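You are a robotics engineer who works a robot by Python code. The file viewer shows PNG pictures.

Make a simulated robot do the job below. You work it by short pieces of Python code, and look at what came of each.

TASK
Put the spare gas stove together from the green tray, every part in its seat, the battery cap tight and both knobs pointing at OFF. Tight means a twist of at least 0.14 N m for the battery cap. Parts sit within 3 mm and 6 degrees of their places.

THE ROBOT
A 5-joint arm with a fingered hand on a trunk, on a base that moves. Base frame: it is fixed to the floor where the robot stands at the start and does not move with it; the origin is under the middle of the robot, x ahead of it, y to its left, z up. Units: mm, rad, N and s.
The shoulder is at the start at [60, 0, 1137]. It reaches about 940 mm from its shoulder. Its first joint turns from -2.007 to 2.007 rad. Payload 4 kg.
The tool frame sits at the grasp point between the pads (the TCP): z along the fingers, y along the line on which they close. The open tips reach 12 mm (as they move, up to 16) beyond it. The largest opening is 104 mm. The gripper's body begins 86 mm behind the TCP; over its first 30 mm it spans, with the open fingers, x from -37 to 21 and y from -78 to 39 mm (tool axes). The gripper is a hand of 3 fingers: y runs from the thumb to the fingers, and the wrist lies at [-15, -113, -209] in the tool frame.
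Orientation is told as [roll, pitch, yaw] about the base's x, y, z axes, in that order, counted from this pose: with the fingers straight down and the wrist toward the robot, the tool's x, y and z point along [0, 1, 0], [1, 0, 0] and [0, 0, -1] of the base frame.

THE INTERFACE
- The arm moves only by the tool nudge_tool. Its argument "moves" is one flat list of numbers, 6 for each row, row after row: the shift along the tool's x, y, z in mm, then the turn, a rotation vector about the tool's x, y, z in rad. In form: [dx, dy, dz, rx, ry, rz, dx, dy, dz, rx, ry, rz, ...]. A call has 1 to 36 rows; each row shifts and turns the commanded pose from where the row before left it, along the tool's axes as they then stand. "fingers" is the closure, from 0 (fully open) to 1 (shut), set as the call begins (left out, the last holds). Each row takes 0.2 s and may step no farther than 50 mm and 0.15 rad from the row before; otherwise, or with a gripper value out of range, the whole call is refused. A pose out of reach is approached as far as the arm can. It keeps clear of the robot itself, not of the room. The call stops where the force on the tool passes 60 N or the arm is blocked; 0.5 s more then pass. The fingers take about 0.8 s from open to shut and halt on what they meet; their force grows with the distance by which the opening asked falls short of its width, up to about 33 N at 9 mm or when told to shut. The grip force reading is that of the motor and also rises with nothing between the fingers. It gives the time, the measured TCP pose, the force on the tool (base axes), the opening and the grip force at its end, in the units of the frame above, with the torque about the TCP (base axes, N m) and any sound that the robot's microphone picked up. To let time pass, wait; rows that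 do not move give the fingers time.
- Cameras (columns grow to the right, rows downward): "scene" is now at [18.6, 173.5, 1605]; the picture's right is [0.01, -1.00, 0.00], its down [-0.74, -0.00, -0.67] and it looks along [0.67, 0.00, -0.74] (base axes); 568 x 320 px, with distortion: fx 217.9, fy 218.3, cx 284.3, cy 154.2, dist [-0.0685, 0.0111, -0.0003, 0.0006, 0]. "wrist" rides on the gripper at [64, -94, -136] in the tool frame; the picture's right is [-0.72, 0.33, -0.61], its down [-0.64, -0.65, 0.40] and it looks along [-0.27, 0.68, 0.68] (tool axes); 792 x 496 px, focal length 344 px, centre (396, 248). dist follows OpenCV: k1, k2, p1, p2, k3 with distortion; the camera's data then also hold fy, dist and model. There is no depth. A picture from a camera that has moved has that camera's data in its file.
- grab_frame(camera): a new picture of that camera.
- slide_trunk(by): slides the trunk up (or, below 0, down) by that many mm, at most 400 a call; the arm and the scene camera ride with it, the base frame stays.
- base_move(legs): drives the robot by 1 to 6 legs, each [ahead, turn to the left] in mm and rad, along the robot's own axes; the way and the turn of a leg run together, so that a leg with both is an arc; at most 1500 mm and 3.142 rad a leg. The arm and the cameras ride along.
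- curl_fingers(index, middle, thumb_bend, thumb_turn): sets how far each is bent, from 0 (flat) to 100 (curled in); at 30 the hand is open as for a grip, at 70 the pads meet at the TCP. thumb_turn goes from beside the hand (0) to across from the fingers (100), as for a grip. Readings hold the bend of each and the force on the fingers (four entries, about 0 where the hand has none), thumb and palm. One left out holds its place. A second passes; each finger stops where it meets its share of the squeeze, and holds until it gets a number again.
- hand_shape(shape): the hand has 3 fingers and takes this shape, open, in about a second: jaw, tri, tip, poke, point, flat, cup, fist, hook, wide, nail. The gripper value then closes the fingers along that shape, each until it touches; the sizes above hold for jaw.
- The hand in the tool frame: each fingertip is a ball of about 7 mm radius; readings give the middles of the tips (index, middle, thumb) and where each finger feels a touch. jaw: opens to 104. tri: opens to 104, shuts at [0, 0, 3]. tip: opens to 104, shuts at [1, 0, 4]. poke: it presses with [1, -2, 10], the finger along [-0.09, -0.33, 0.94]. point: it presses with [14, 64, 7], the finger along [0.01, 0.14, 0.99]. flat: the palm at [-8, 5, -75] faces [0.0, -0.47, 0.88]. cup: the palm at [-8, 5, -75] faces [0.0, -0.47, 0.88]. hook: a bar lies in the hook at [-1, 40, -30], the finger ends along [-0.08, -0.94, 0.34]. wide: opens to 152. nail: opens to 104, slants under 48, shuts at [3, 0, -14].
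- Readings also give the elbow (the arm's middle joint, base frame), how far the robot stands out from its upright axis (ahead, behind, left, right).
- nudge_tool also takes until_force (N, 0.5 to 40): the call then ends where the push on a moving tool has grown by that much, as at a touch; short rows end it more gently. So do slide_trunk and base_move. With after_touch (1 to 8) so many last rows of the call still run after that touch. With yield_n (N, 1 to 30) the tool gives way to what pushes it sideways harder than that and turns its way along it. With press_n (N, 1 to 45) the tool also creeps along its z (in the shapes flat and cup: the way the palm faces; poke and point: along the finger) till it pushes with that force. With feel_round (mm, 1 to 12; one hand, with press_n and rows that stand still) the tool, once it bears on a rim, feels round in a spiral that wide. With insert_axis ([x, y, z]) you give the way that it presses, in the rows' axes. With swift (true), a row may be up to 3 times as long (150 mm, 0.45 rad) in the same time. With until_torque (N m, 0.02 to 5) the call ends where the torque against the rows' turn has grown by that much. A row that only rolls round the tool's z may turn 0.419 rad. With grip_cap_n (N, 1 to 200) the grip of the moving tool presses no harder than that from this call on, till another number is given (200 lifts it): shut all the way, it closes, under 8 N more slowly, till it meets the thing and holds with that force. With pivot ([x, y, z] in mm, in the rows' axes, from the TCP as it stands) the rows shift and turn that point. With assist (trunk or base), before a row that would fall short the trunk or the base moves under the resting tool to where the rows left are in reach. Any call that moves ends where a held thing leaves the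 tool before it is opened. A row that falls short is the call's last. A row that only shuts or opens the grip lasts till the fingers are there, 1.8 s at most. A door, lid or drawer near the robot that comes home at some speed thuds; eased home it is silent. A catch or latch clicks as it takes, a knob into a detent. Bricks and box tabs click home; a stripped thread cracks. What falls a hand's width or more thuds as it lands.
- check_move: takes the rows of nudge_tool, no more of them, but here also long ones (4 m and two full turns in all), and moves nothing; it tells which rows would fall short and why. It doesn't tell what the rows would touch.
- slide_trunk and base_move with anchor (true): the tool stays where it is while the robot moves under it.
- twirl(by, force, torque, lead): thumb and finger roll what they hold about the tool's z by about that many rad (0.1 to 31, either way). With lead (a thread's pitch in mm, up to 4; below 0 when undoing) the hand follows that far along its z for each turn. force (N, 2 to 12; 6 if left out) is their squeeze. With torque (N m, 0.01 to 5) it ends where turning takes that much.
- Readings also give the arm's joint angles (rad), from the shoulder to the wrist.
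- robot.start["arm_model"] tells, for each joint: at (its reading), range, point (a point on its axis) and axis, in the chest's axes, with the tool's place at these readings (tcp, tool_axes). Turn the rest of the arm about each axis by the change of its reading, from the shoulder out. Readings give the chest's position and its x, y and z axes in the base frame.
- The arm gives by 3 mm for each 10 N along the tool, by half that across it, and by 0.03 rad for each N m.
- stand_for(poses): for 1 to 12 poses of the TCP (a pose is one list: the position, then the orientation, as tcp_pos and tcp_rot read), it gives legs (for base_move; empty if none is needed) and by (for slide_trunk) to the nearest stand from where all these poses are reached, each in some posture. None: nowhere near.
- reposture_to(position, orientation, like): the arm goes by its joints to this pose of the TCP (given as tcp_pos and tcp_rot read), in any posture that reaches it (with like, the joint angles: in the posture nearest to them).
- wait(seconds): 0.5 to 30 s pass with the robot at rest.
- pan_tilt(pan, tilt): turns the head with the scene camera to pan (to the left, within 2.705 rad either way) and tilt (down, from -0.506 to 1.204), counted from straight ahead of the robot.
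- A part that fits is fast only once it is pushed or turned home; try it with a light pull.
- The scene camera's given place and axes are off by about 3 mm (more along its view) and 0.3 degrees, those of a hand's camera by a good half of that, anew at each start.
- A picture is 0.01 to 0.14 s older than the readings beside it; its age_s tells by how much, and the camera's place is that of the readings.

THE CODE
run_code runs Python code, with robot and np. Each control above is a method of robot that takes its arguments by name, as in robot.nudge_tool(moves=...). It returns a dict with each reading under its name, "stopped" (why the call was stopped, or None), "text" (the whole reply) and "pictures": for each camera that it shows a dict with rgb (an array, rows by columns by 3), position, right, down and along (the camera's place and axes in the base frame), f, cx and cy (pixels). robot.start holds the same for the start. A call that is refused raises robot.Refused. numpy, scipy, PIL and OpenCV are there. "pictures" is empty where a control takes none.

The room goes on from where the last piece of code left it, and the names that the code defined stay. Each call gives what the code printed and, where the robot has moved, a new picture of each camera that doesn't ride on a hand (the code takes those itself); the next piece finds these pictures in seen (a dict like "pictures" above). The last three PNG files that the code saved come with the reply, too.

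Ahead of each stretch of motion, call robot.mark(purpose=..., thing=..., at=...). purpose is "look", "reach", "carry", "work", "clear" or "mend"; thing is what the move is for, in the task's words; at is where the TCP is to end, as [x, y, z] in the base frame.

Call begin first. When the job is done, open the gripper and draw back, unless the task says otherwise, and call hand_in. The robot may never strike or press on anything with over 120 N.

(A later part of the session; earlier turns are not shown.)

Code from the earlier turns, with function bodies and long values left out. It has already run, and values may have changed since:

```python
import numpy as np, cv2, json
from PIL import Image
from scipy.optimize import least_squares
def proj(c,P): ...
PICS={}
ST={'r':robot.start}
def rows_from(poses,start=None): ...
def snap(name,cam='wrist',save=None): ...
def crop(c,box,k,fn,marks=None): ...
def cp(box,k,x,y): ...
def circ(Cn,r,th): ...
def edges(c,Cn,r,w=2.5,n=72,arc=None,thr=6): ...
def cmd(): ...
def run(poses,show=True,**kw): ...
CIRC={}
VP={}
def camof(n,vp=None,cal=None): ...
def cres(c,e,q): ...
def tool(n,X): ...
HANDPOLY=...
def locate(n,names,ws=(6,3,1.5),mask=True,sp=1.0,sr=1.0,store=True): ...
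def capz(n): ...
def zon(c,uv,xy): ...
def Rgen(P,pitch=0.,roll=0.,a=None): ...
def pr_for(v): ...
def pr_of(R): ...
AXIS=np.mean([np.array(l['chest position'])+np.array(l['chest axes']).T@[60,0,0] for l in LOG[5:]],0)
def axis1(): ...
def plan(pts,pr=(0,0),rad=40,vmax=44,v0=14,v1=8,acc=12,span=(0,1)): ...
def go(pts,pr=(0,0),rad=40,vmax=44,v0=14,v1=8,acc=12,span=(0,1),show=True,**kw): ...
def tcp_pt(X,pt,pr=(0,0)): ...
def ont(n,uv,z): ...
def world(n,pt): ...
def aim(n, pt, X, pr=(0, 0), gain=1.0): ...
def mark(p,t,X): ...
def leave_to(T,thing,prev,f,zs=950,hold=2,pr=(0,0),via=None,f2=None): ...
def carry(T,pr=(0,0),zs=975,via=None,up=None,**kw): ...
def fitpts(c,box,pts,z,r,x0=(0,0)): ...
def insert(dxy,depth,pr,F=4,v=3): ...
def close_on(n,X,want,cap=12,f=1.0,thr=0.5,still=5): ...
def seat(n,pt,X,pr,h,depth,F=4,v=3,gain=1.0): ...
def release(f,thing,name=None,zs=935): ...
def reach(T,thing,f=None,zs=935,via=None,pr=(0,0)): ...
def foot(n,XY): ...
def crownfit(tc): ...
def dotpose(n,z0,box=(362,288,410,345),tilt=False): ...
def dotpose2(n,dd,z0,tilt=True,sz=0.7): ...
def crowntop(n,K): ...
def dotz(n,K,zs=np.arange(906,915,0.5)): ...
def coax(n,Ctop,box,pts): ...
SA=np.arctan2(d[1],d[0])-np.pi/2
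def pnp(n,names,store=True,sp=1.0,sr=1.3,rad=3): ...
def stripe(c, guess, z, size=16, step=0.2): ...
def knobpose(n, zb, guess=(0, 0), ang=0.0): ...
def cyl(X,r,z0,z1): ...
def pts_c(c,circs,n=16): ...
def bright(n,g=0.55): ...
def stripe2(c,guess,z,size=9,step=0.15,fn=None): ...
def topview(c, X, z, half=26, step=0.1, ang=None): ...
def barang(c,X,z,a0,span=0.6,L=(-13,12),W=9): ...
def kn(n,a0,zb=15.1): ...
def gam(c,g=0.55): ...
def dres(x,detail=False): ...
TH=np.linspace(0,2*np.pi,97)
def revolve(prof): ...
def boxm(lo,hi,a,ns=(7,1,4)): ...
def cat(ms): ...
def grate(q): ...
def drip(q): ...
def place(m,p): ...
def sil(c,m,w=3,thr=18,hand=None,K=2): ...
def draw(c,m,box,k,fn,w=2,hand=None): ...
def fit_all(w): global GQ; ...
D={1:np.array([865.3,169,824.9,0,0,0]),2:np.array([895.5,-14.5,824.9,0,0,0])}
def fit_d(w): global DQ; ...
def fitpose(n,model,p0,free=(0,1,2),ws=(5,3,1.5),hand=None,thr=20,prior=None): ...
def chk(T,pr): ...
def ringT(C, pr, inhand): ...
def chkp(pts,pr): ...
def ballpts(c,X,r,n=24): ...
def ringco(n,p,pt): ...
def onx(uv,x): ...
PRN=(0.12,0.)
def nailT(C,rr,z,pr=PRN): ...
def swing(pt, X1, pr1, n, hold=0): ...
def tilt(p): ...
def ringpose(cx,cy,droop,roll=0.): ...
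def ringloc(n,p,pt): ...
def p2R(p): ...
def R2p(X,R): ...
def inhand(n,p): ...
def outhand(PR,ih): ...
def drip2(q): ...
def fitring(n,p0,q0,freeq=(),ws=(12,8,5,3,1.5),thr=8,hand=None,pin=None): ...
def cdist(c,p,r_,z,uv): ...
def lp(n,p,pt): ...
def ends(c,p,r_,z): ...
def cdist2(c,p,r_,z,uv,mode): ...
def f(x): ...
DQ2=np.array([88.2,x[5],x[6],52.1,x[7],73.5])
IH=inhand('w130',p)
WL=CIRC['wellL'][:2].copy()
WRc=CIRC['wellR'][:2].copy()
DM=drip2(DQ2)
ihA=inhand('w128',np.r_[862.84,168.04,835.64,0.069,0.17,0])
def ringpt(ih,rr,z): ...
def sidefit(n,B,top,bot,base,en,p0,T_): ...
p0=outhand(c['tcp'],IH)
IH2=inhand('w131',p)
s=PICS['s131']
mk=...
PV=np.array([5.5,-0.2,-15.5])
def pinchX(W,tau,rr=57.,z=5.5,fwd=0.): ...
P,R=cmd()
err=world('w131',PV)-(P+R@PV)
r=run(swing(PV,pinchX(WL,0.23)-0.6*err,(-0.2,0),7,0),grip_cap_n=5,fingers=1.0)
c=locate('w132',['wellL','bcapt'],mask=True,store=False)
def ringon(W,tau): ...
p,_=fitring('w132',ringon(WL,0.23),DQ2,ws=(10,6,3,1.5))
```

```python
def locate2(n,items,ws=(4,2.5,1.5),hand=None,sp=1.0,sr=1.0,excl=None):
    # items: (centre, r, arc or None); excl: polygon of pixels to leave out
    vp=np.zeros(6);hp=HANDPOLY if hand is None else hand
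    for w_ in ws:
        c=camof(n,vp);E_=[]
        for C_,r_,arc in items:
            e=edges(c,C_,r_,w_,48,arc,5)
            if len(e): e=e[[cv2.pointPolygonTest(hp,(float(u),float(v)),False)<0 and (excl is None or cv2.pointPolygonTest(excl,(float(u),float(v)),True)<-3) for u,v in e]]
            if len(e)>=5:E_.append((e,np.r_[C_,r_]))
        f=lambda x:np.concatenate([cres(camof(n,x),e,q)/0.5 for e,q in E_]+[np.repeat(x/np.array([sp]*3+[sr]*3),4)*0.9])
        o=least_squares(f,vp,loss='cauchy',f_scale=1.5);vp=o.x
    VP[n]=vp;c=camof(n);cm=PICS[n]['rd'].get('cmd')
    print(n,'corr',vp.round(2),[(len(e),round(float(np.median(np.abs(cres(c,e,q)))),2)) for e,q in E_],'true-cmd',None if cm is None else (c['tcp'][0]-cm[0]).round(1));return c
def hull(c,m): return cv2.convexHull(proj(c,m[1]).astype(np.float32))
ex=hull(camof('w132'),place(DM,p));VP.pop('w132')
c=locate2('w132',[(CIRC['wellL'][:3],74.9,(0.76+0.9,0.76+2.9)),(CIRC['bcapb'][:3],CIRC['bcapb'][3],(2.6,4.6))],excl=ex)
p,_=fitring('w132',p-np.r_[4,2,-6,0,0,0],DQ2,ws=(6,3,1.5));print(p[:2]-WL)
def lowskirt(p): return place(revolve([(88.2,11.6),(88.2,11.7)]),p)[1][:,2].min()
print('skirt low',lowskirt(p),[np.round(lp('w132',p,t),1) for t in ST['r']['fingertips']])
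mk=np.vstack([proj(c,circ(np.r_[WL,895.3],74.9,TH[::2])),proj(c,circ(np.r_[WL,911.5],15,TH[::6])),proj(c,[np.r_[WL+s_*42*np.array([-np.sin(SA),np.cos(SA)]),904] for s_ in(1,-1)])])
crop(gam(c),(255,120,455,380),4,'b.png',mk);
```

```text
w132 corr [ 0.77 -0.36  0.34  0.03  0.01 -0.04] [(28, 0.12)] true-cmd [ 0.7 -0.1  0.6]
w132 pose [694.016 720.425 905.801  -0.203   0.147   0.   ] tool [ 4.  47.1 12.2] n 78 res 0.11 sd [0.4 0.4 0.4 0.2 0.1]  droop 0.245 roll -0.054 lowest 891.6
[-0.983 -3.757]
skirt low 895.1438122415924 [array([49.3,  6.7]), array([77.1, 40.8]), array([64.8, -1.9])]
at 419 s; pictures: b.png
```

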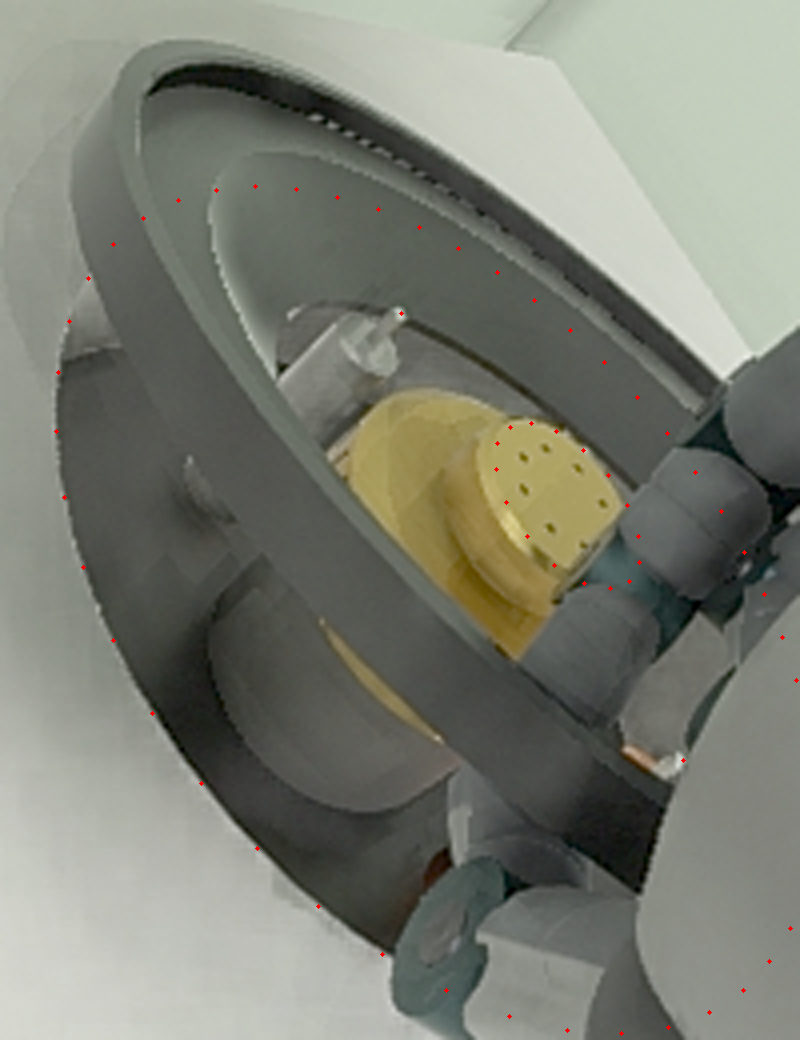

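```python
P,R=cmd();hh=R[:2,1]/np.linalg.norm(R[:2,1]);ll=np.array([-hh[1],hh[0]])
TB=np.array([3.1,-12.1,-14.8]);Xc=P+R@TB;Xt=world('w132',TB);print(Xc,Xt,(Xt[:2]-WL)@hh,(Xt[:2]-WL)@ll)
tau=0.155;ds=-(65+88.2);dz=-1.9-11.6
want_h=88.2+ds*np.cos(tau)+dz*np.sin(tau)+1.0;print(want_h)
X1=np.r_[Xc[:2]+hh*(want_h-(Xt[:2]-WL)@hh)+ll*2.3,905.5-(Xt[2]-Xc[2])]
Xm=Xc+(X1-Xc)*[1,1,0.25]
ps=swing(TB,Xm,(-0.17,0),2);ST['cmd0']=ST['cmd'];ST['cmd']=ps[-1];ps+=swing(TB,X1,(-0.07,0),5);ST['cmd']=ST['cmd0']
r=run(ps);print(r['fingertips'])
c=snap('w133',save='a.png');ex=hull(camof('w133'),place(DM,ringon(WL,0.155)))
c=locate2('w133',[(CIRC['wellL'][:3],74.9,(0.76+1.3,0.76+2.9)),(np.r_[WL,911.4],15.3,(-1.0,1.6))],excl=None)
p,_=fitring('w133',ringon(WL,0.155),DQ2,ws=(8,5,3,1.5));print('h,l',(p[:2]-WL)@hh,(p[:2]-WL)@ll,'skirt low',lowskirt(p),[np.round(lp('w133',p,t),1) for t in ST['r']['fingertips']],world('w133',r['fingertips'][2]))
mk=np.vstack([proj(c,circ(np.r_[WL,895.3],74.9,TH[::2])),proj(c,circ(np.r_[WL,911.5],15,TH[::6])),proj(c,[np.r_[WL+s_*42*np.array([-np.sin(SA),np.cos(SA)]),904] for s_ in(1,-1)])])
crop(gam(c),(255,90,485,400),3,'b.png',mk);
```

```text
[646.433 677.786 919.719] [647.087 677.744 920.288] -66.66158392144789 -2.868778072848528
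-64.24749785504397
t 420.6 pos [659.5, 688.2, 891.8] rot [0.005, -0.078, 0.725] F [-1.2, -1.6, 1.7] T [0.29, -0.25, -0.02] gap 5.4 gf 4.7 ff [13.1, 0.0, 0.0, 0.1, 11.1, 0.1] stop None
  extra {'touch': [[4.6, 1.7, -12.0], None, [-0.2, -30.1, -30.2]], "joints allow a turn about the tool's z of": [0.0, 0.0]}
[[4.1, 6.7, -15.7], [-9.2, -3.0, -58.0], [4.1, -13.2, -14.0]]
w133 corr [-0.64 -0.2  -0.27 -0.   -0.02  0.01] [(27, 0.1), (12, 0.11)] true-cmd [0.3 0.5 0.5]
w133 pose [693.951 724.727 895.325  -0.1     0.074   0.   ] tool [ 4.2 50.8  0.2] n 82 res 0.36 sd [0.1 0.1 0.2 0.2 0.2]  droop 0.122 roll -0.025 lowest 888.2
h,l -0.42080055572358044 1.1033699911759542 skirt low 895.854071630064 [array([46.3,  6.8]), array([65.9, 45.9]), array([65.5,  1.2])] [645.518 681.565 904.478]
at 421 s; pictures: scene, a.png, b.png
```

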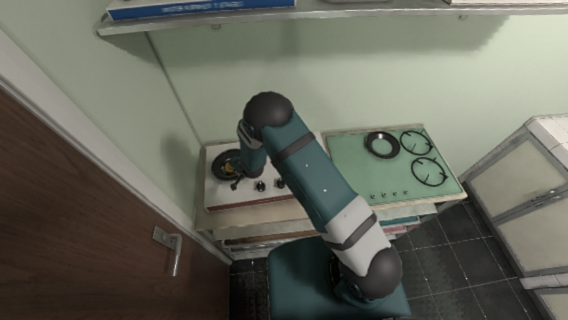

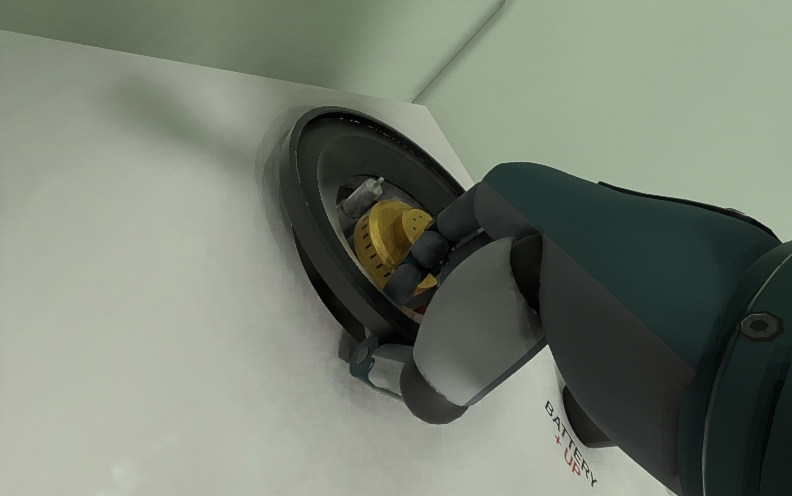

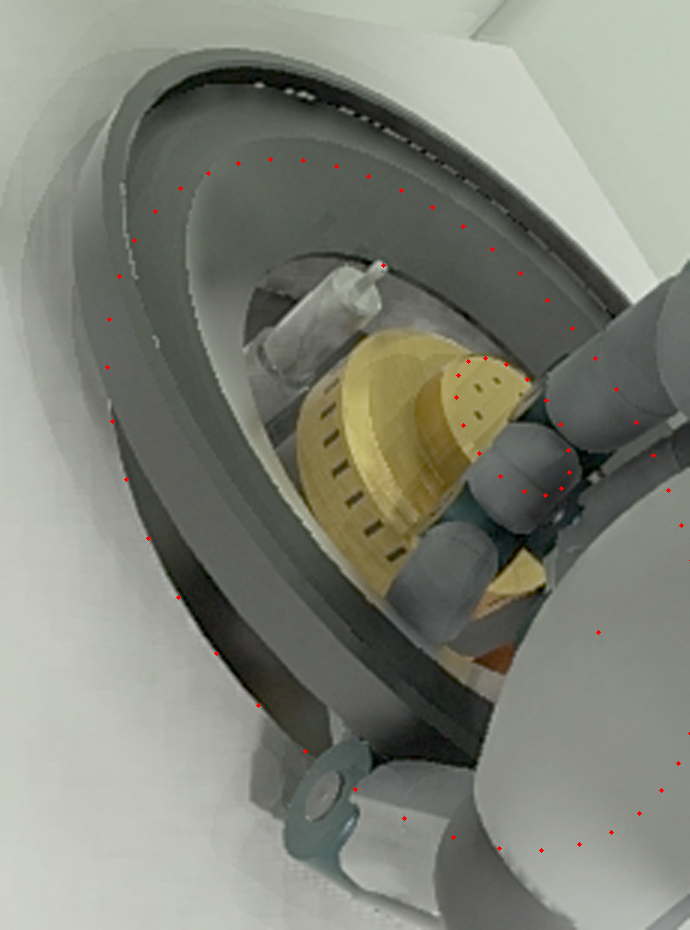

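```python
P,R=cmd();mark('clear','drip tray',P-np.r_[hh*18,-3])
for g,b_,up in((16,2.5,1.2),(27,8,2.0),(37,13,2.6),(46,17.5,3.0)):
    Q=P+np.r_[-hh*b_,up];r=run([(Q,Rgen(Q,-0.07,0))],fingers=1-g/104);print('   ',r['fingertips'],r.get('heard'))
    if r['stopped'] and 'left the tool' not in r['stopped'] or np.linalg.norm(r['contact_force'])>8: break
c=snap('w134',save='a.png')
c=locate2('w134',[(np.r_[WL,911.4],15.3,(-1.0,1.6))])
p,_=fitring('w134',ringon(WL,0.02),DQ2,ws=(12,8,5,3,1.5));print('h,l',(p[:2]-WL)@hh,(p[:2]-WL)@ll,'skirt low',lowskirt(p),[np.round(lp('w134',p,t),1) for t in ST['r']['fingertips']],world('w134',r['fingertips'][2]))
mk=np.vstack([proj(c,circ(np.r_[WL,904.3],88.2,TH[::2])),proj(c,circ(np.r_[WL,911.5],15,TH[::6])),proj(c,[np.r_[WL+s_*42*np.array([-np.sin(SA),np.cos(SA)]),904] for s_ in(1,-1)])])
crop(gam(c),(255,70,505,400),3,'b.png',mk);
```

```text
t 421.2 pos [656.5, 686.3, 890.8] rot [0.004, -0.071, 0.726] F [0.2, 0.2, -0.8] T [0.0, -0.02, -0.01] gap 10.6 gf 0.0 ff [0.9, 0.1, 0.0, 0.0, 0.0, 0.0] stop None
  extra {'touch': [[0.1, 3.4, -9.9], None, None], "joints allow a turn about the tool's z of": [0.0, 0.0]}
    [[3.8, 8.6, -16.3], [-9.2, -3.0, -58.0], [4.2, -16.0, -13.6]] None
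t 421.9 pos [652.4, 682.7, 892.5] rot [0.004, -0.069, 0.728] F [0.7, -0.4, 0.1] T [0.02, -0.02, 0.0] gap 28.2 gf 0.0 ff [0.1, 0.0, 0.0, 0.0, 0.6, 0.1] stop None
  extra {'touch': [None, None, [2.4, -21.4, -21.9]], "joints allow a turn about the tool's z of": [0.0, 0.0]}
    [[1.6, 21.1, -14.2], [-9.3, -4.8, -48.7], [1.4, -22.3, -15.0]] None
t 422.6 pos [648.9, 681.0, 893.7] rot [0.004, -0.069, 0.728] F [-0.2, 0.3, -0.1] T [0.0, 0.0, -0.01] gap 38.8 gf 0.1 ff [0.0, 0.1, 0.1, 0.1, 0.0, 0.0] stop None
  extra {"joints allow a turn about the tool's z of": [0.0, 0.0]}
    [[1.6, 25.4, -13.9], [-9.0, -4.4, -47.0], [1.3, -29.2, -14.5]] None
t 423.1 pos [645.4, 675.2, 894.6] rot [0.004, -0.069, 0.728] F [0.2, -0.8, 0.1] T [-0.02, 0.01, 0.0] gap 45.5 gf 0.0 ff [0.0, 0.0, 0.0, 0.0, 0.1, 0.0] stop None
  extra {"joints allow a turn about the tool's z of": [0.0, 0.0]}
    [[1.3, 29.8, -14.0], [-9.0, -4.4, -47.0], [0.8, -29.9, -14.8]] None
w134 corr [ 0.08  0.03  0.14  0.01 -0.01 -0.  ] [(21, 0.05)] true-cmd [ 0.  -0.7  0.7]
w134 pose [696.439 723.228 884.473   0.      0.002   0.   ] tool [ 1.9 69.1 15.1] n 78 res 0.12 sd [0.4 0.4 0.5 0.3 0.2]  droop 0.001 roll 0.001 lowest 884.4
h,l 0.44305621966390807 -1.6706226267715982 skirt low 895.9095035207735 [array([41.3, 26.2]), array([78.5, 56.7]), array([100.9,  22.8])] [621.957 655.255 907.449]
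at 423 s; pictures: scene, a.png, b.png
```

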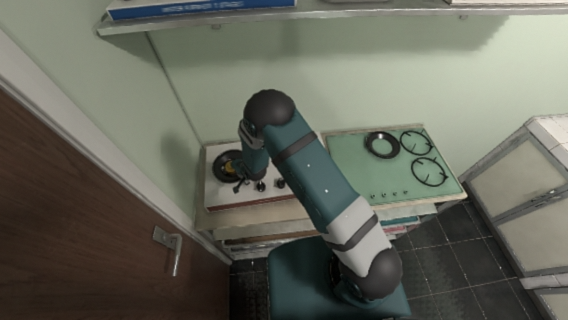

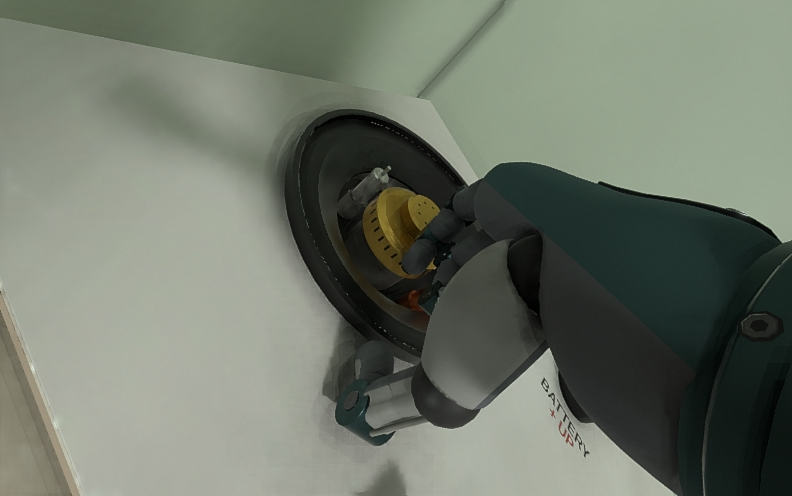

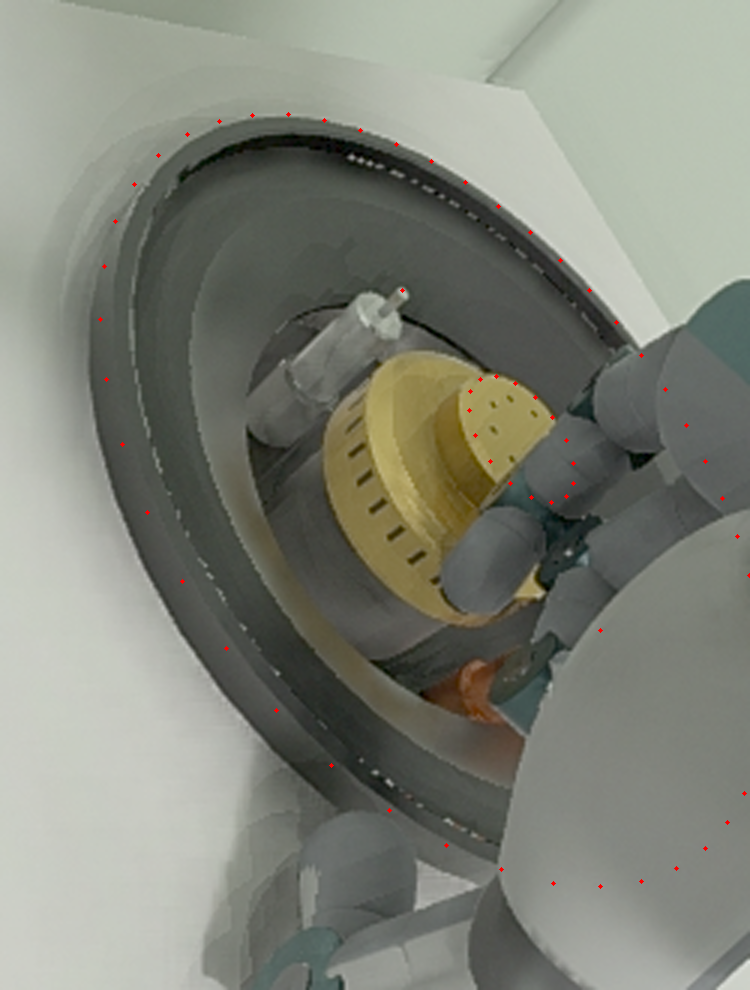

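```python
DL=p.copy();D2=D[2].copy()
Tn,X=nailT(D2[:3],42,32);print(Tn)
mark('reach','drip tray',Tn-[0,0,25])
P=cmd()[0]
r=go([[P[0],P[1],945],[Tn[0],Tn[1],935],Tn],pr=PRN,rad=[22,60],vmax=48,v0=10,v1=8,span=(0.15,0.85));print(r['fingertips'])
c=snap('w135',save='a.png')
p,_=fitring('w135',D2,DQ2,ws=(10,6,3,1.5),thr=12);p=fitpose('w135',DM,np.r_[p[:3],0,0,0],thr=12,ws=(3,1.5));D2=p.copy()
print([ringco('w135',p,t) for t in r['fingertips']])
draw(camof('w135'),place(DM,p),(255,60,555,400),3,'b.png');
```

```text
[830.771  18.416 846.731]
t 427.7 pos [832.7, 15.9, 846.2] rot [0.0, 0.12, -0.484] F [0.0, 0.9, 0.1] T [0.03, -0.03, -0.01] gap 45.3 gf 0.1 ff [0.0, 0.0, 0.1, 0.1, 0.1, 0.0] stop None
  extra {"joints allow a turn about the tool's z of": [0.0, 0.0]}
[[1.3, 29.8, -14.0], [-9.0, -4.4, -47.0], [0.8, -29.9, -14.8]]
w135 pose [894.363 -15.765 824.482   0.001  -0.005   0.   ] tool [ 0.7 71.4 13.3] n 90 res 0.12 sd [0.5 0.3 0.8 0.3 0.6]  droop -0.003 roll 0.003 lowest 824.2
w135 pose [894.012 -15.528 825.042   0.      0.      0.   ] tool [ 0.71 70.93 12.76] n 91 res 0.12 sd [0.144 0.088 0.163]
[(37.6, 31.5), (68.3, 68.3), (96.8, 39.4)]
at 428 s; pictures: scene, a.png, b.png
```

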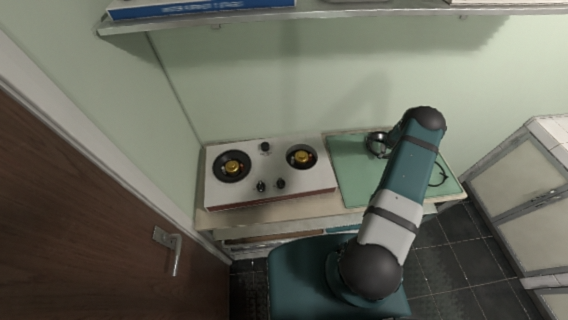

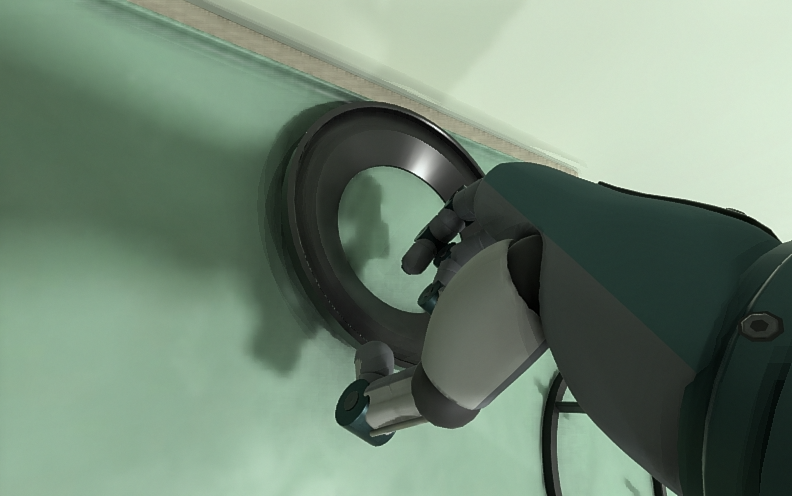

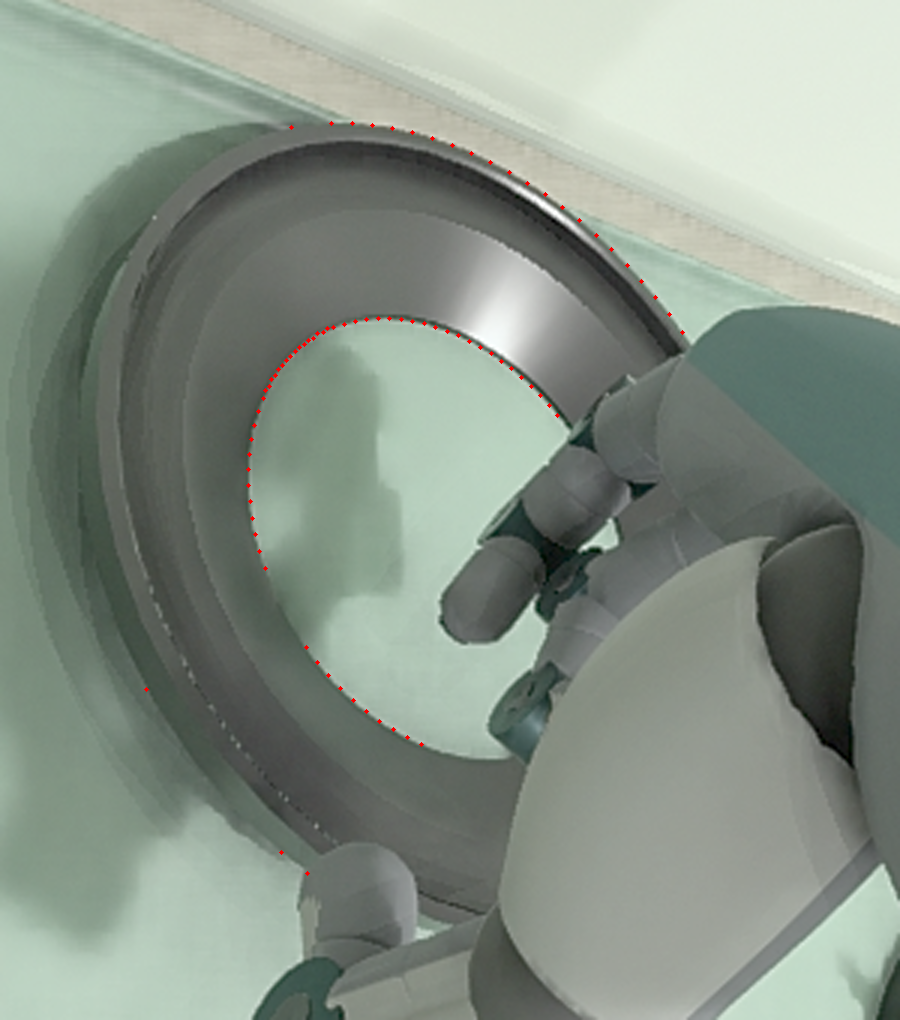

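```python
P,R=cmd();hh=R[:2,1]/np.linalg.norm(R[:2,1]);ll=np.array([-hh[1],hh[0]])
Q=P+np.r_[-hh*4.2,0]
r=go([Q+[0,0,-7],Q+[0,0,-26.6]],pr=PRN,rad=3,vmax=7,v0=5,v1=2,acc=2);print(r['fingertips'])
c=snap('w136');p=fitpose('w136',DM,D2,thr=10,ws=(4,3,1.5));rc=[ringco('w136',p,t) for t in r['fingertips']];print(rc)
if 38.5<rc[0][0]<45.5 and rc[0][1]<9 and r['finger forces'][4]<0.5:
    if r['finger forces'][0]<3: r=run([cmd()]*3,press_n=5)
    r=run([cmd()]*5,press_n=5,fingers=1.0,grip_cap_n=10);print(r['fingertips'],r['bend'])
    c=snap('w137');p=fitpose('w137',DM,p,free=(0,1,2,3,4),thr=10,ws=(8,5,3,1.5))
    print([ringco('w137',p,t) for t in r['fingertips']])
    Image.fromarray(np.hstack([crop(bright(n,0.45),(340,235,450,380),5,None) for n in('w125','w137')])).save('c.png')
```

```text
t 429.2 pos [827.7, 20.1, 822.4] rot [0.001, 0.119, -0.484] F [0.2, 1.1, 1.6] T [0.01, -0.05, 0.05] gap 45.2 gf 0.1 ff [1.7, 0.0, 0.0, 0.0, 0.0, 0.0] stop None
  extra {'touch': [[5.2, 26.8, -6.7], None, None], "joints allow a turn about the tool's z of": [0.0, 0.0]}
[[1.3, 29.8, -14.0], [-9.0, -4.4, -47.0], [0.8, -29.9, -14.8]]
w136 pose [893.899 -15.004 826.207   0.      0.      0.   ] tool [ -0.26  73.95 -12.68] n 82 res 0.15 sd [0.161 0.097 0.141]
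[(43.7, 6.6), (74.2, 43.4), (102.9, 14.4)]
t 430.0 pos [827.6, 20.2, 820.6] rot [0.001, 0.116, -0.482] F [-0.7, -0.9, 3.8] T [0.0, -0.11, 0.0] gap 45.1 gf 0.0 ff [4.3, 0.0, 0.1, 0.0, 0.0, 0.0] stop None
  extra {'mean force': [0.44, 0.22, 3.13], 'touch': [[5.0, 26.3, -6.8], None, None], "joints allow a turn about the tool's z of": [0.0, 0.0]}
t 432.5 pos [827.5, 19.1, 819.1] rot [0.0, 0.108, -0.483] F [0.9, -0.5, 5.3] T [-0.11, -0.25, 0.03] gap 33.4 gf 9.7 ff [12.0, 0.0, 0.0, 0.0, 7.6, 0.1] stop None
  extra {'mean force': [1.01, -1.16, 4.22], 'touch': [[0.8, 22.8, -9.0], None, [1.9, -17.5, -17.6]], "joints allow a turn about the tool's z of": [0.0, 0.0]}
[[1.7, 25.0, -15.3], [-8.7, -2.4, -58.3], [1.4, -21.9, -14.9]] [70.0, 100.0, 50.0, 100.0]
w137 pose [891.259 -13.95  825.314   0.     -0.002   0.   ] tool [  0.34  70.73 -13.92] n 78 res 0.12 sd [0.493 0.299 0.551 0.002 0.004]
[(45.3, 6.3), (68.5, 52.0), (92.0, 11.0)]
at 432 s; pictures: scene, c.png
```

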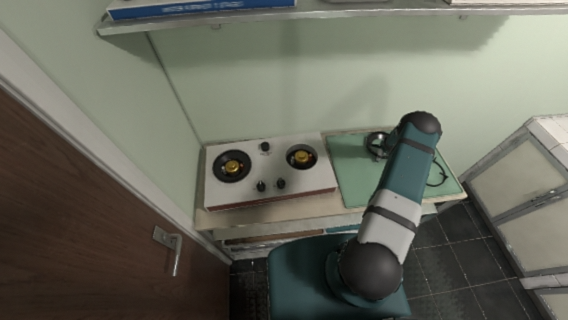

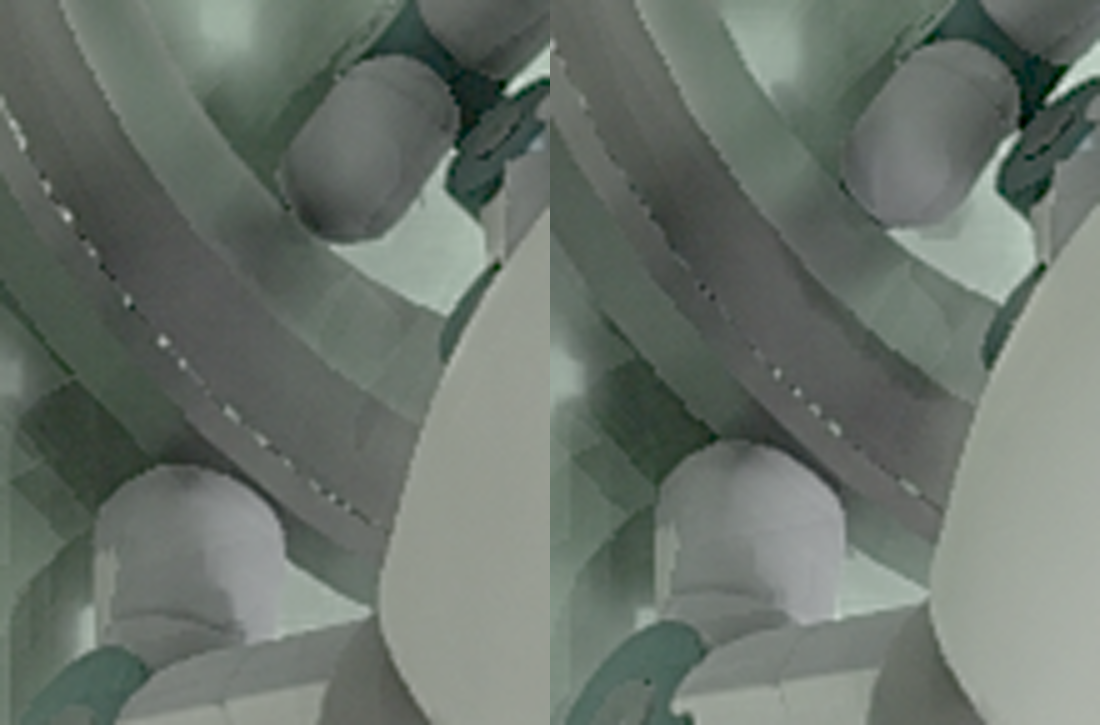

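```python
P,R=cmd();print(P)
def chain(*steps):
    keep=cmd();out=[]
    for st in steps:
        out+=st();ST['cmd']=out[-1]
    ST['cmd']=keep;return out
HP=np.array([1.,20,-7]);X0=P+R@HP
mark('carry','drip tray',tcp_pt(np.r_[WRc,897],IH2[0],(-0.1,0)))
ps=chain(lambda:[(P+[0,0,z],R) for z in(1.5,3.5,6,9,11.5)],lambda:swing(HP,X0+[0,0,19],(0.03,0),5,3))
r=run(ps,grip_cap_n=14);print(r['fingertips'],r['bend'])
c=snap('w138',save='b.png')
p0=outhand(camof('w138')['tcp'],ihA)
p,_=fitring('w138',p0,DQ2,ws=(8,5,3,1.5));print([np.round(lp('w138',p,t),1) for t in r['fingertips']])
Image.fromarray(np.hstack([crop(bright(n,0.45),(340,235,450,400),5,None) for n in('w128','w138')])).save('c.png')
```

```text
[826.445  20.908 816.905]
t 435.1 pos [827.1, 19.9, 834.4] rot [0.0, 0.029, -0.483] F [-0.3, -0.6, 1.0] T [-0.03, -0.17, -0.05] gap 10.6 gf 14.2 ff [11.3, 0.1, 0.0, 0.0, 10.0, 0.1] stop None
  extra {'mean force': [0.35, -0.02, 0.71], 'touch': [[3.0, 6.5, -13.4], None, [2.5, -6.2, -20.0]], "joints allow a turn about the tool's z of": [0.0, 0.0]}
[[3.5, 10.9, -15.4], [-9.8, -2.8, -59.0], [3.0, -9.7, -15.9]] [75.0, 100.0, 50.0, 100.0]
w138 pose [882.374  -4.62  833.475   0.01    0.197  -0.232] tool [ 4.  60.3 -0.8] n 60 res 0.38 sd [0.7 0.3 0.8 0.3 0.4]  droop 0.180 roll -0.082 lowest 822.2
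[array([51.1,  6.9]), array([73.3, 46.7]), array([71.5,  4.3])]
at 435 s; pictures: scene, b.png, c.png
```

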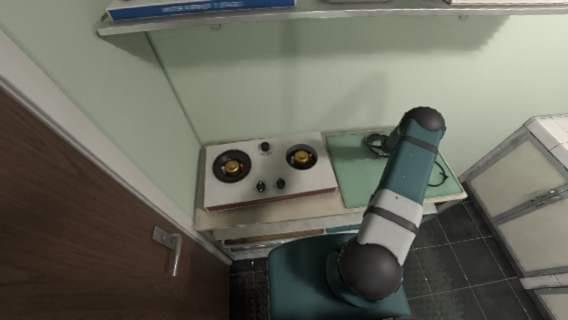

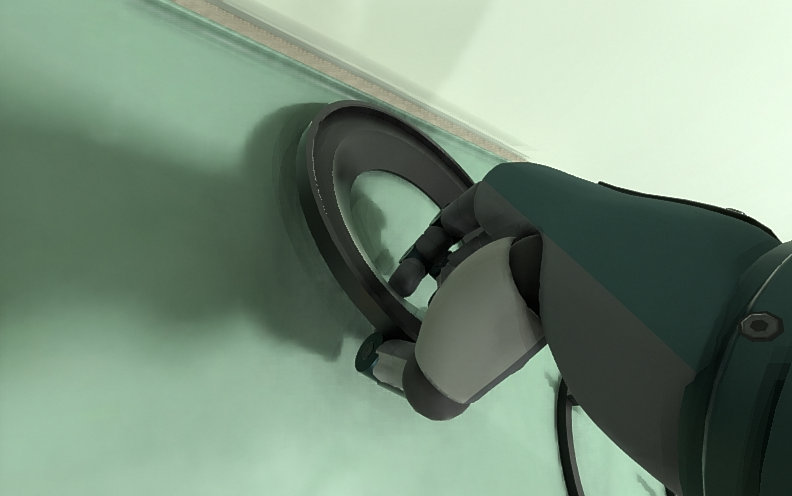

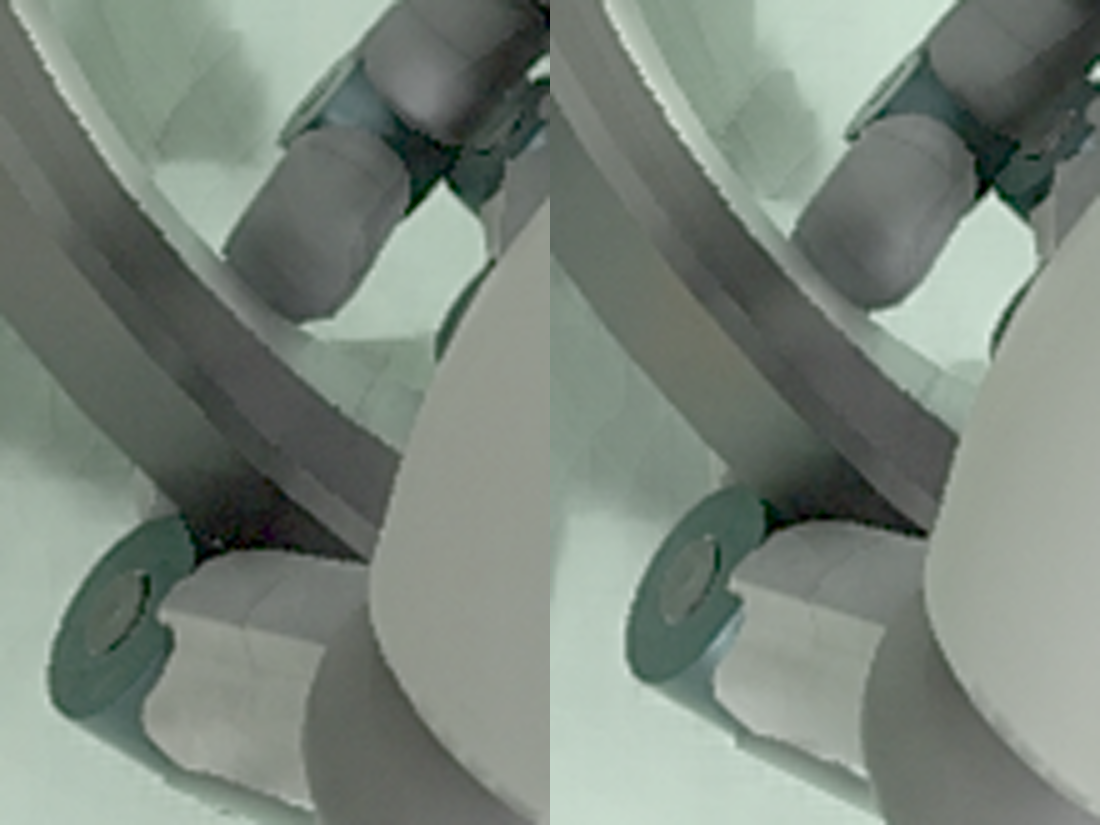

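```python
P,R=cmd();PP=np.array([3.,-2,-15.5]);X0=P+R@PP
ps=chain(lambda:swing(PP,X0+np.r_[-hh*2,11],(-0.42,0),6),lambda:swing(PP,X0+np.r_[-hh*2,32],(-0.56,0),4,2))
r=run(ps);print(r['fingertips'],r['bend'])
c=snap('w139',save='b.png')
crop(gam(camof('w139')),(265,130,455,360),5,'a.png');
```

```text
t 437.6 pos [833.1, 17.9, 869.2] rot [-0.004, -0.556, -0.483] F [1.1, 1.2, -1.6] T [0.04, 0.09, 0.0] gap 3.8 gf 13.8 ff [9.0, 3.3, 0.0, 0.1, 12.4, 0.1] stop None
  extra {'mean force': [-0.1, 0.01, -0.81], 'touch': [[4.4, 3.5, -13.7], [-7.9, -8.5, -44.5], [2.3, -2.5, -16.7]], "joints allow a turn about the tool's z of": [0.0, 0.0]}
[[5.4, 8.1, -14.0], [-8.7, -1.9, -58.3], [4.2, -7.2, -16.3]] [75.0, 100.0, 100.0, 100.0]
at 438 s; pictures: scene, b.png, a.png
```

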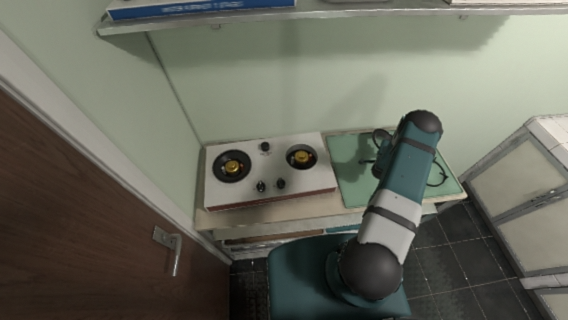

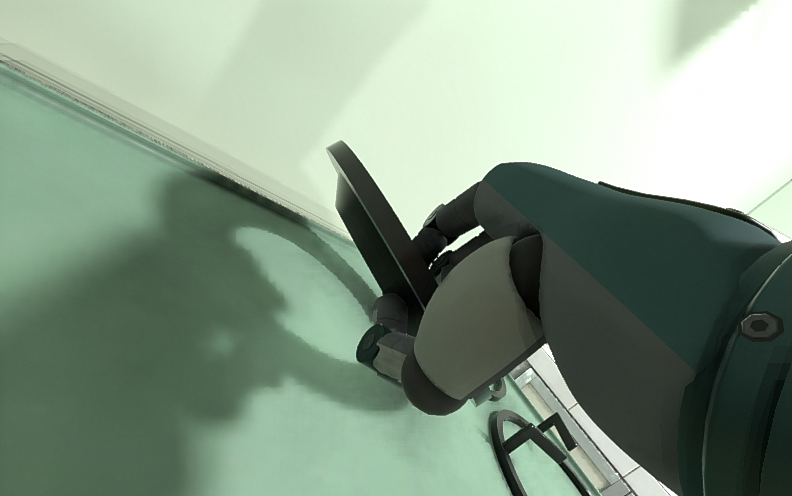

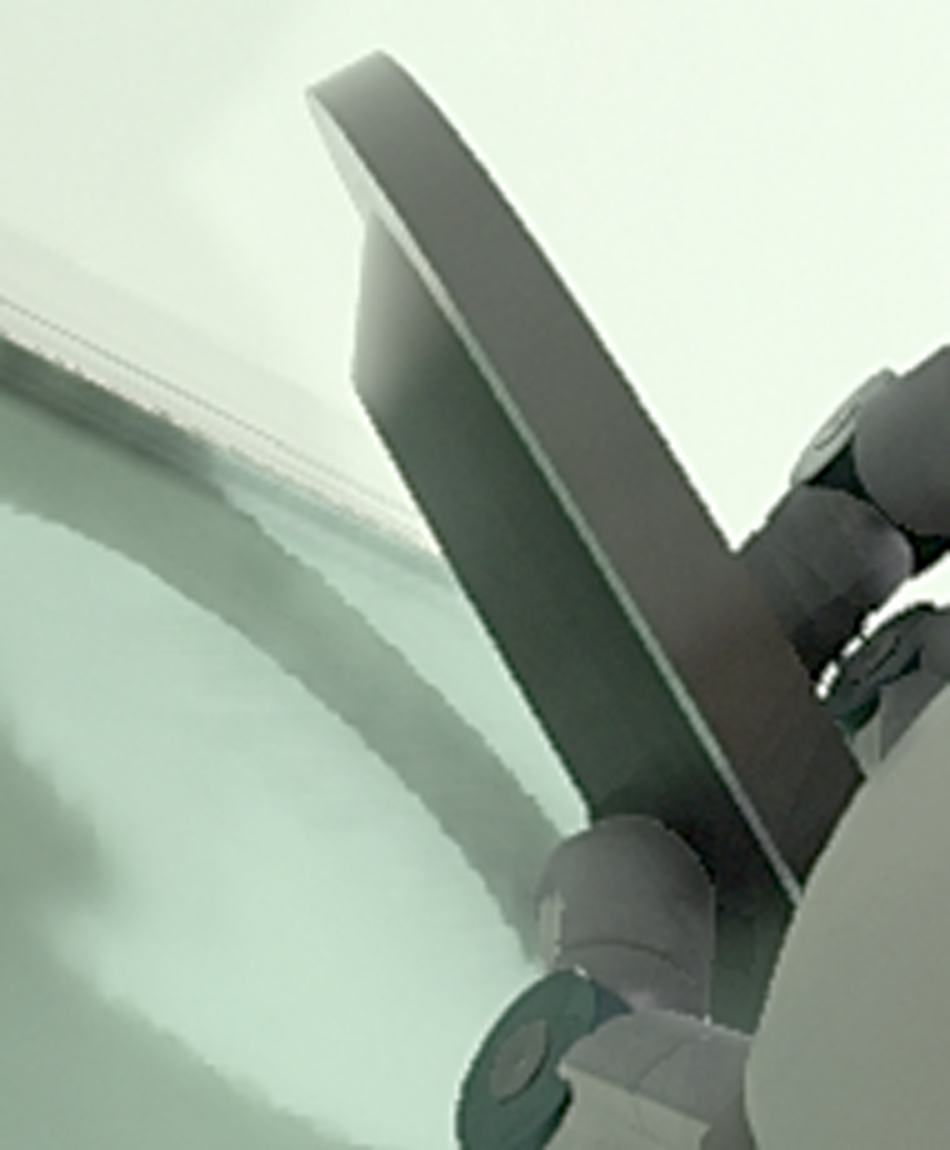

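```python
p0=outhand(camof('w139')['tcp'],IH);p0[3:5]+=0.15*hh;p0[:2]-=ll*8;p0[2]-=2
def sidefit(n,B,top,bot,base,en,p0,T_):
    c=camof(n);top,bot,base=[[cp(*B,*u) for u in L] for L in(top,bot,base)];e=[np.array(cp(*B,*u))@[-0.67,-0.74] for u in en];zt,zb,rb=20.6,11.6,57.3
    def f(x):
        p=np.r_[x[:3],x[3:5]/100,0];ri,zi=lp(n,p,T_[0]);rt,zt_=lp(n,p,T_[2])
        return np.r_[cdist2(c,p,88.2,zt,top,'near')/0.4,cdist2(c,p,88.2,zb,bot,'near')/0.4,cdist2(c,p,rb,0,base,'low')/0.4,(ends(c,p,88.2,zt)-e[0])/0.4,(ends(c,p,88.2,zb)-e[1])/0.4,(ends(c,p,rb,0)-e[2])/0.6,
          ((zi-1.8-(ri-52.1)*0.65)*0.84)/1.5,((zt_-(rt-rb)*0.7)*0.8)/1.5]
    x0=np.r_[p0[:3],p0[3:5]*100];w_=np.array([25,25,25,30,30]);o=least_squares(lambda d:f(x0+d),np.zeros(5),bounds=(-w_,w_),jac='3-point');o=least_squares(lambda d:f(x0+d),o.x,loss='soft_l1',bounds=(-w_,w_),jac='3-point');x=x0+o.x;p=np.r_[x[:3],x[3:5]/100,0]
    print(p.round(3),o.fun.round(1),np.sqrt(np.diag(np.linalg.inv(o.jac.T@o.jac))).round(1));print('tool',tool(n,p[:3]),tilt(p),[np.round(lp(n,p,t),1) for t in T_ if t]);return p
p=sidefit('w139',((265,130),5),[(395,60),(440,112),(500,192),(560,278),(650,418),(735,550),(815,690),(862,775)],[(335,120),(385,193),(450,293),(520,408),(600,547),(700,720),(800,897)],[(375,425),(440,555),(500,665),(550,750),(588,815)],[(380,51),(307,92),(355,380)],p0,ST['r']['touch'])
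IH3=inhand('w139',p);c=camof('w139')
mk=np.vstack([proj(c,(np.c_[r_*np.cos(TH),r_*np.sin(TH),0*TH+z])@p2R(p).T+p[:3]) for r_,z in((88.2,20.6),(88.2,11.6),(57.3,0))])
crop(gam(c),(265,130,455,360),4,'a.png',mk);
n_t=IH3[1][:,2];print('level pr',pr_for(-n_t))
```

```text
[873.499  -8.007 863.169   0.396   0.025   0.   ] [-0.9  1.2  1.7  1.4  1.4 -0.7 -0.1  0.1 -0.8 -0.5 -1.  -0.9  0.1 -0.1 -0.6 -1.4  1.2  1.6  0.5 -0.2 -0.6  0.1  1.5  0.2  0.1] [1.  0.4 0.5 0.5 0.3]
tool [-4.058 37.425 30.373] droop 0.206 roll 0.339 lowest 839.7 [array([56.1,  4.7]), array([85.2, 21.7]), array([62. ,  3.5])]
level pr [-0.78  -0.343]
at 438 s; pictures: a.png
```

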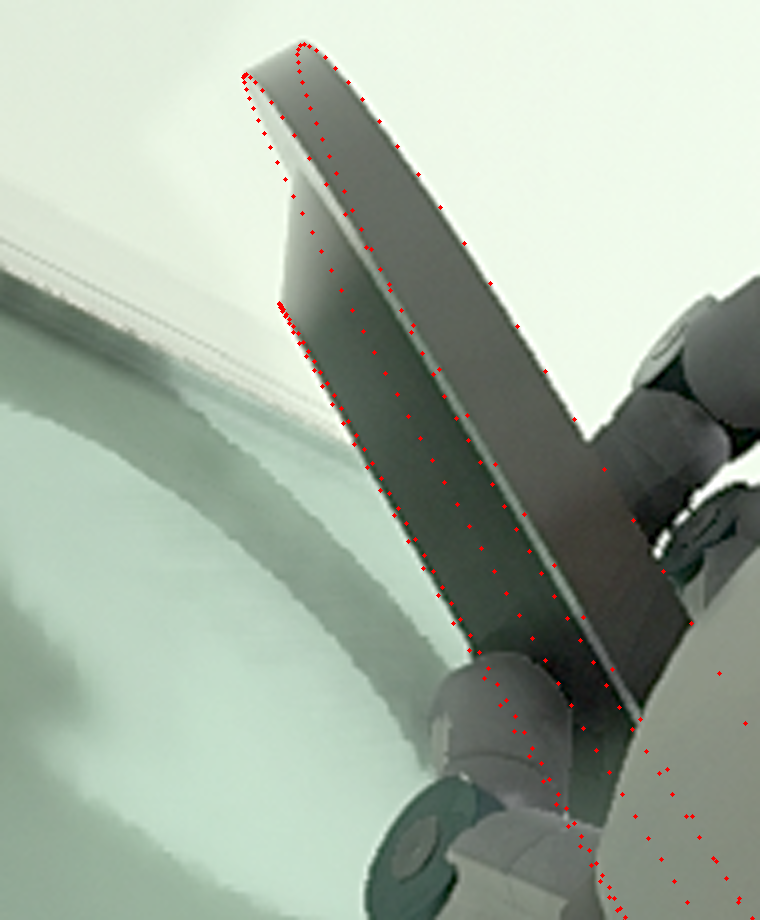

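```python
PRC=(-0.52,-0.24)
T=tcp_pt(np.r_[WRc,925],IH3[0],PRC);q=outhand((T,Rgen(T,*PRC)),IH3);print(T,q.round(3),place(DM,q)[1][:,2].min(),lowskirt(q))
P=cmd()[0]
ps=plan([[P[0]-10,P[1]+8,972],[T[0],T[1],972],T],pr=PRC,rad=[55,18],vmax=40,v0=6,v1=4,acc=7,span=(0.0,0.35))
print(robot.check_move(moves=rows_from(ps,cmd()))['text'][:100],[round(place(DM,outhand(pp,IH3))[1][:,2].min()) for pp in ps])
r=run(ps);print(r['fingertips'])
c=snap('w140',save='a.png');c=locate('w140',['wellR','floorR'],store=False)
crop(gam(c),(265,130,455,360),5,'b.png');
```

```text
[715.398 403.728 932.182] [762.509 412.016 925.      0.05    0.274   0.745] 909.2536191498655 911.9027538279063
every row is in reach
fingertips at the last pose, as now bent (base frame): [[714.0, 411.0, 947.0], [848, 861, 881, 906, 934, 948, 949, 949, 949, 949, 949, 949, 949, 949, 949, 940, 923, 913, 909]
t 441.7 pos [715.0, 403.0, 931.3] rot [-0.254, -0.494, 0.415] F [0.9, 0.2, -1.3] T [-0.01, 0.04, 0.0] gap 3.0 gf 14.0 ff [10.8, 2.8, 0.0, 0.0, 11.8, 0.0] stop None
  extra {'touch': [[3.0, 2.7, -12.0], [-9.0, -9.1, -44.1], [1.7, -1.9, -16.0]], "joints allow a turn about the tool's z of": [0.0, 0.0]}
[[4.5, 8.1, -14.8], [-8.7, -1.9, -58.3], [4.2, -7.2, -16.3]]
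w140 corr [ 1.567  0.275 -0.035  0.38   0.948  0.005] wellR:52/52 floorR:35/45 | true-cmd [ 1.168 -0.452 -0.917]
at 442 s; pictures: scene, a.png, b.png
```

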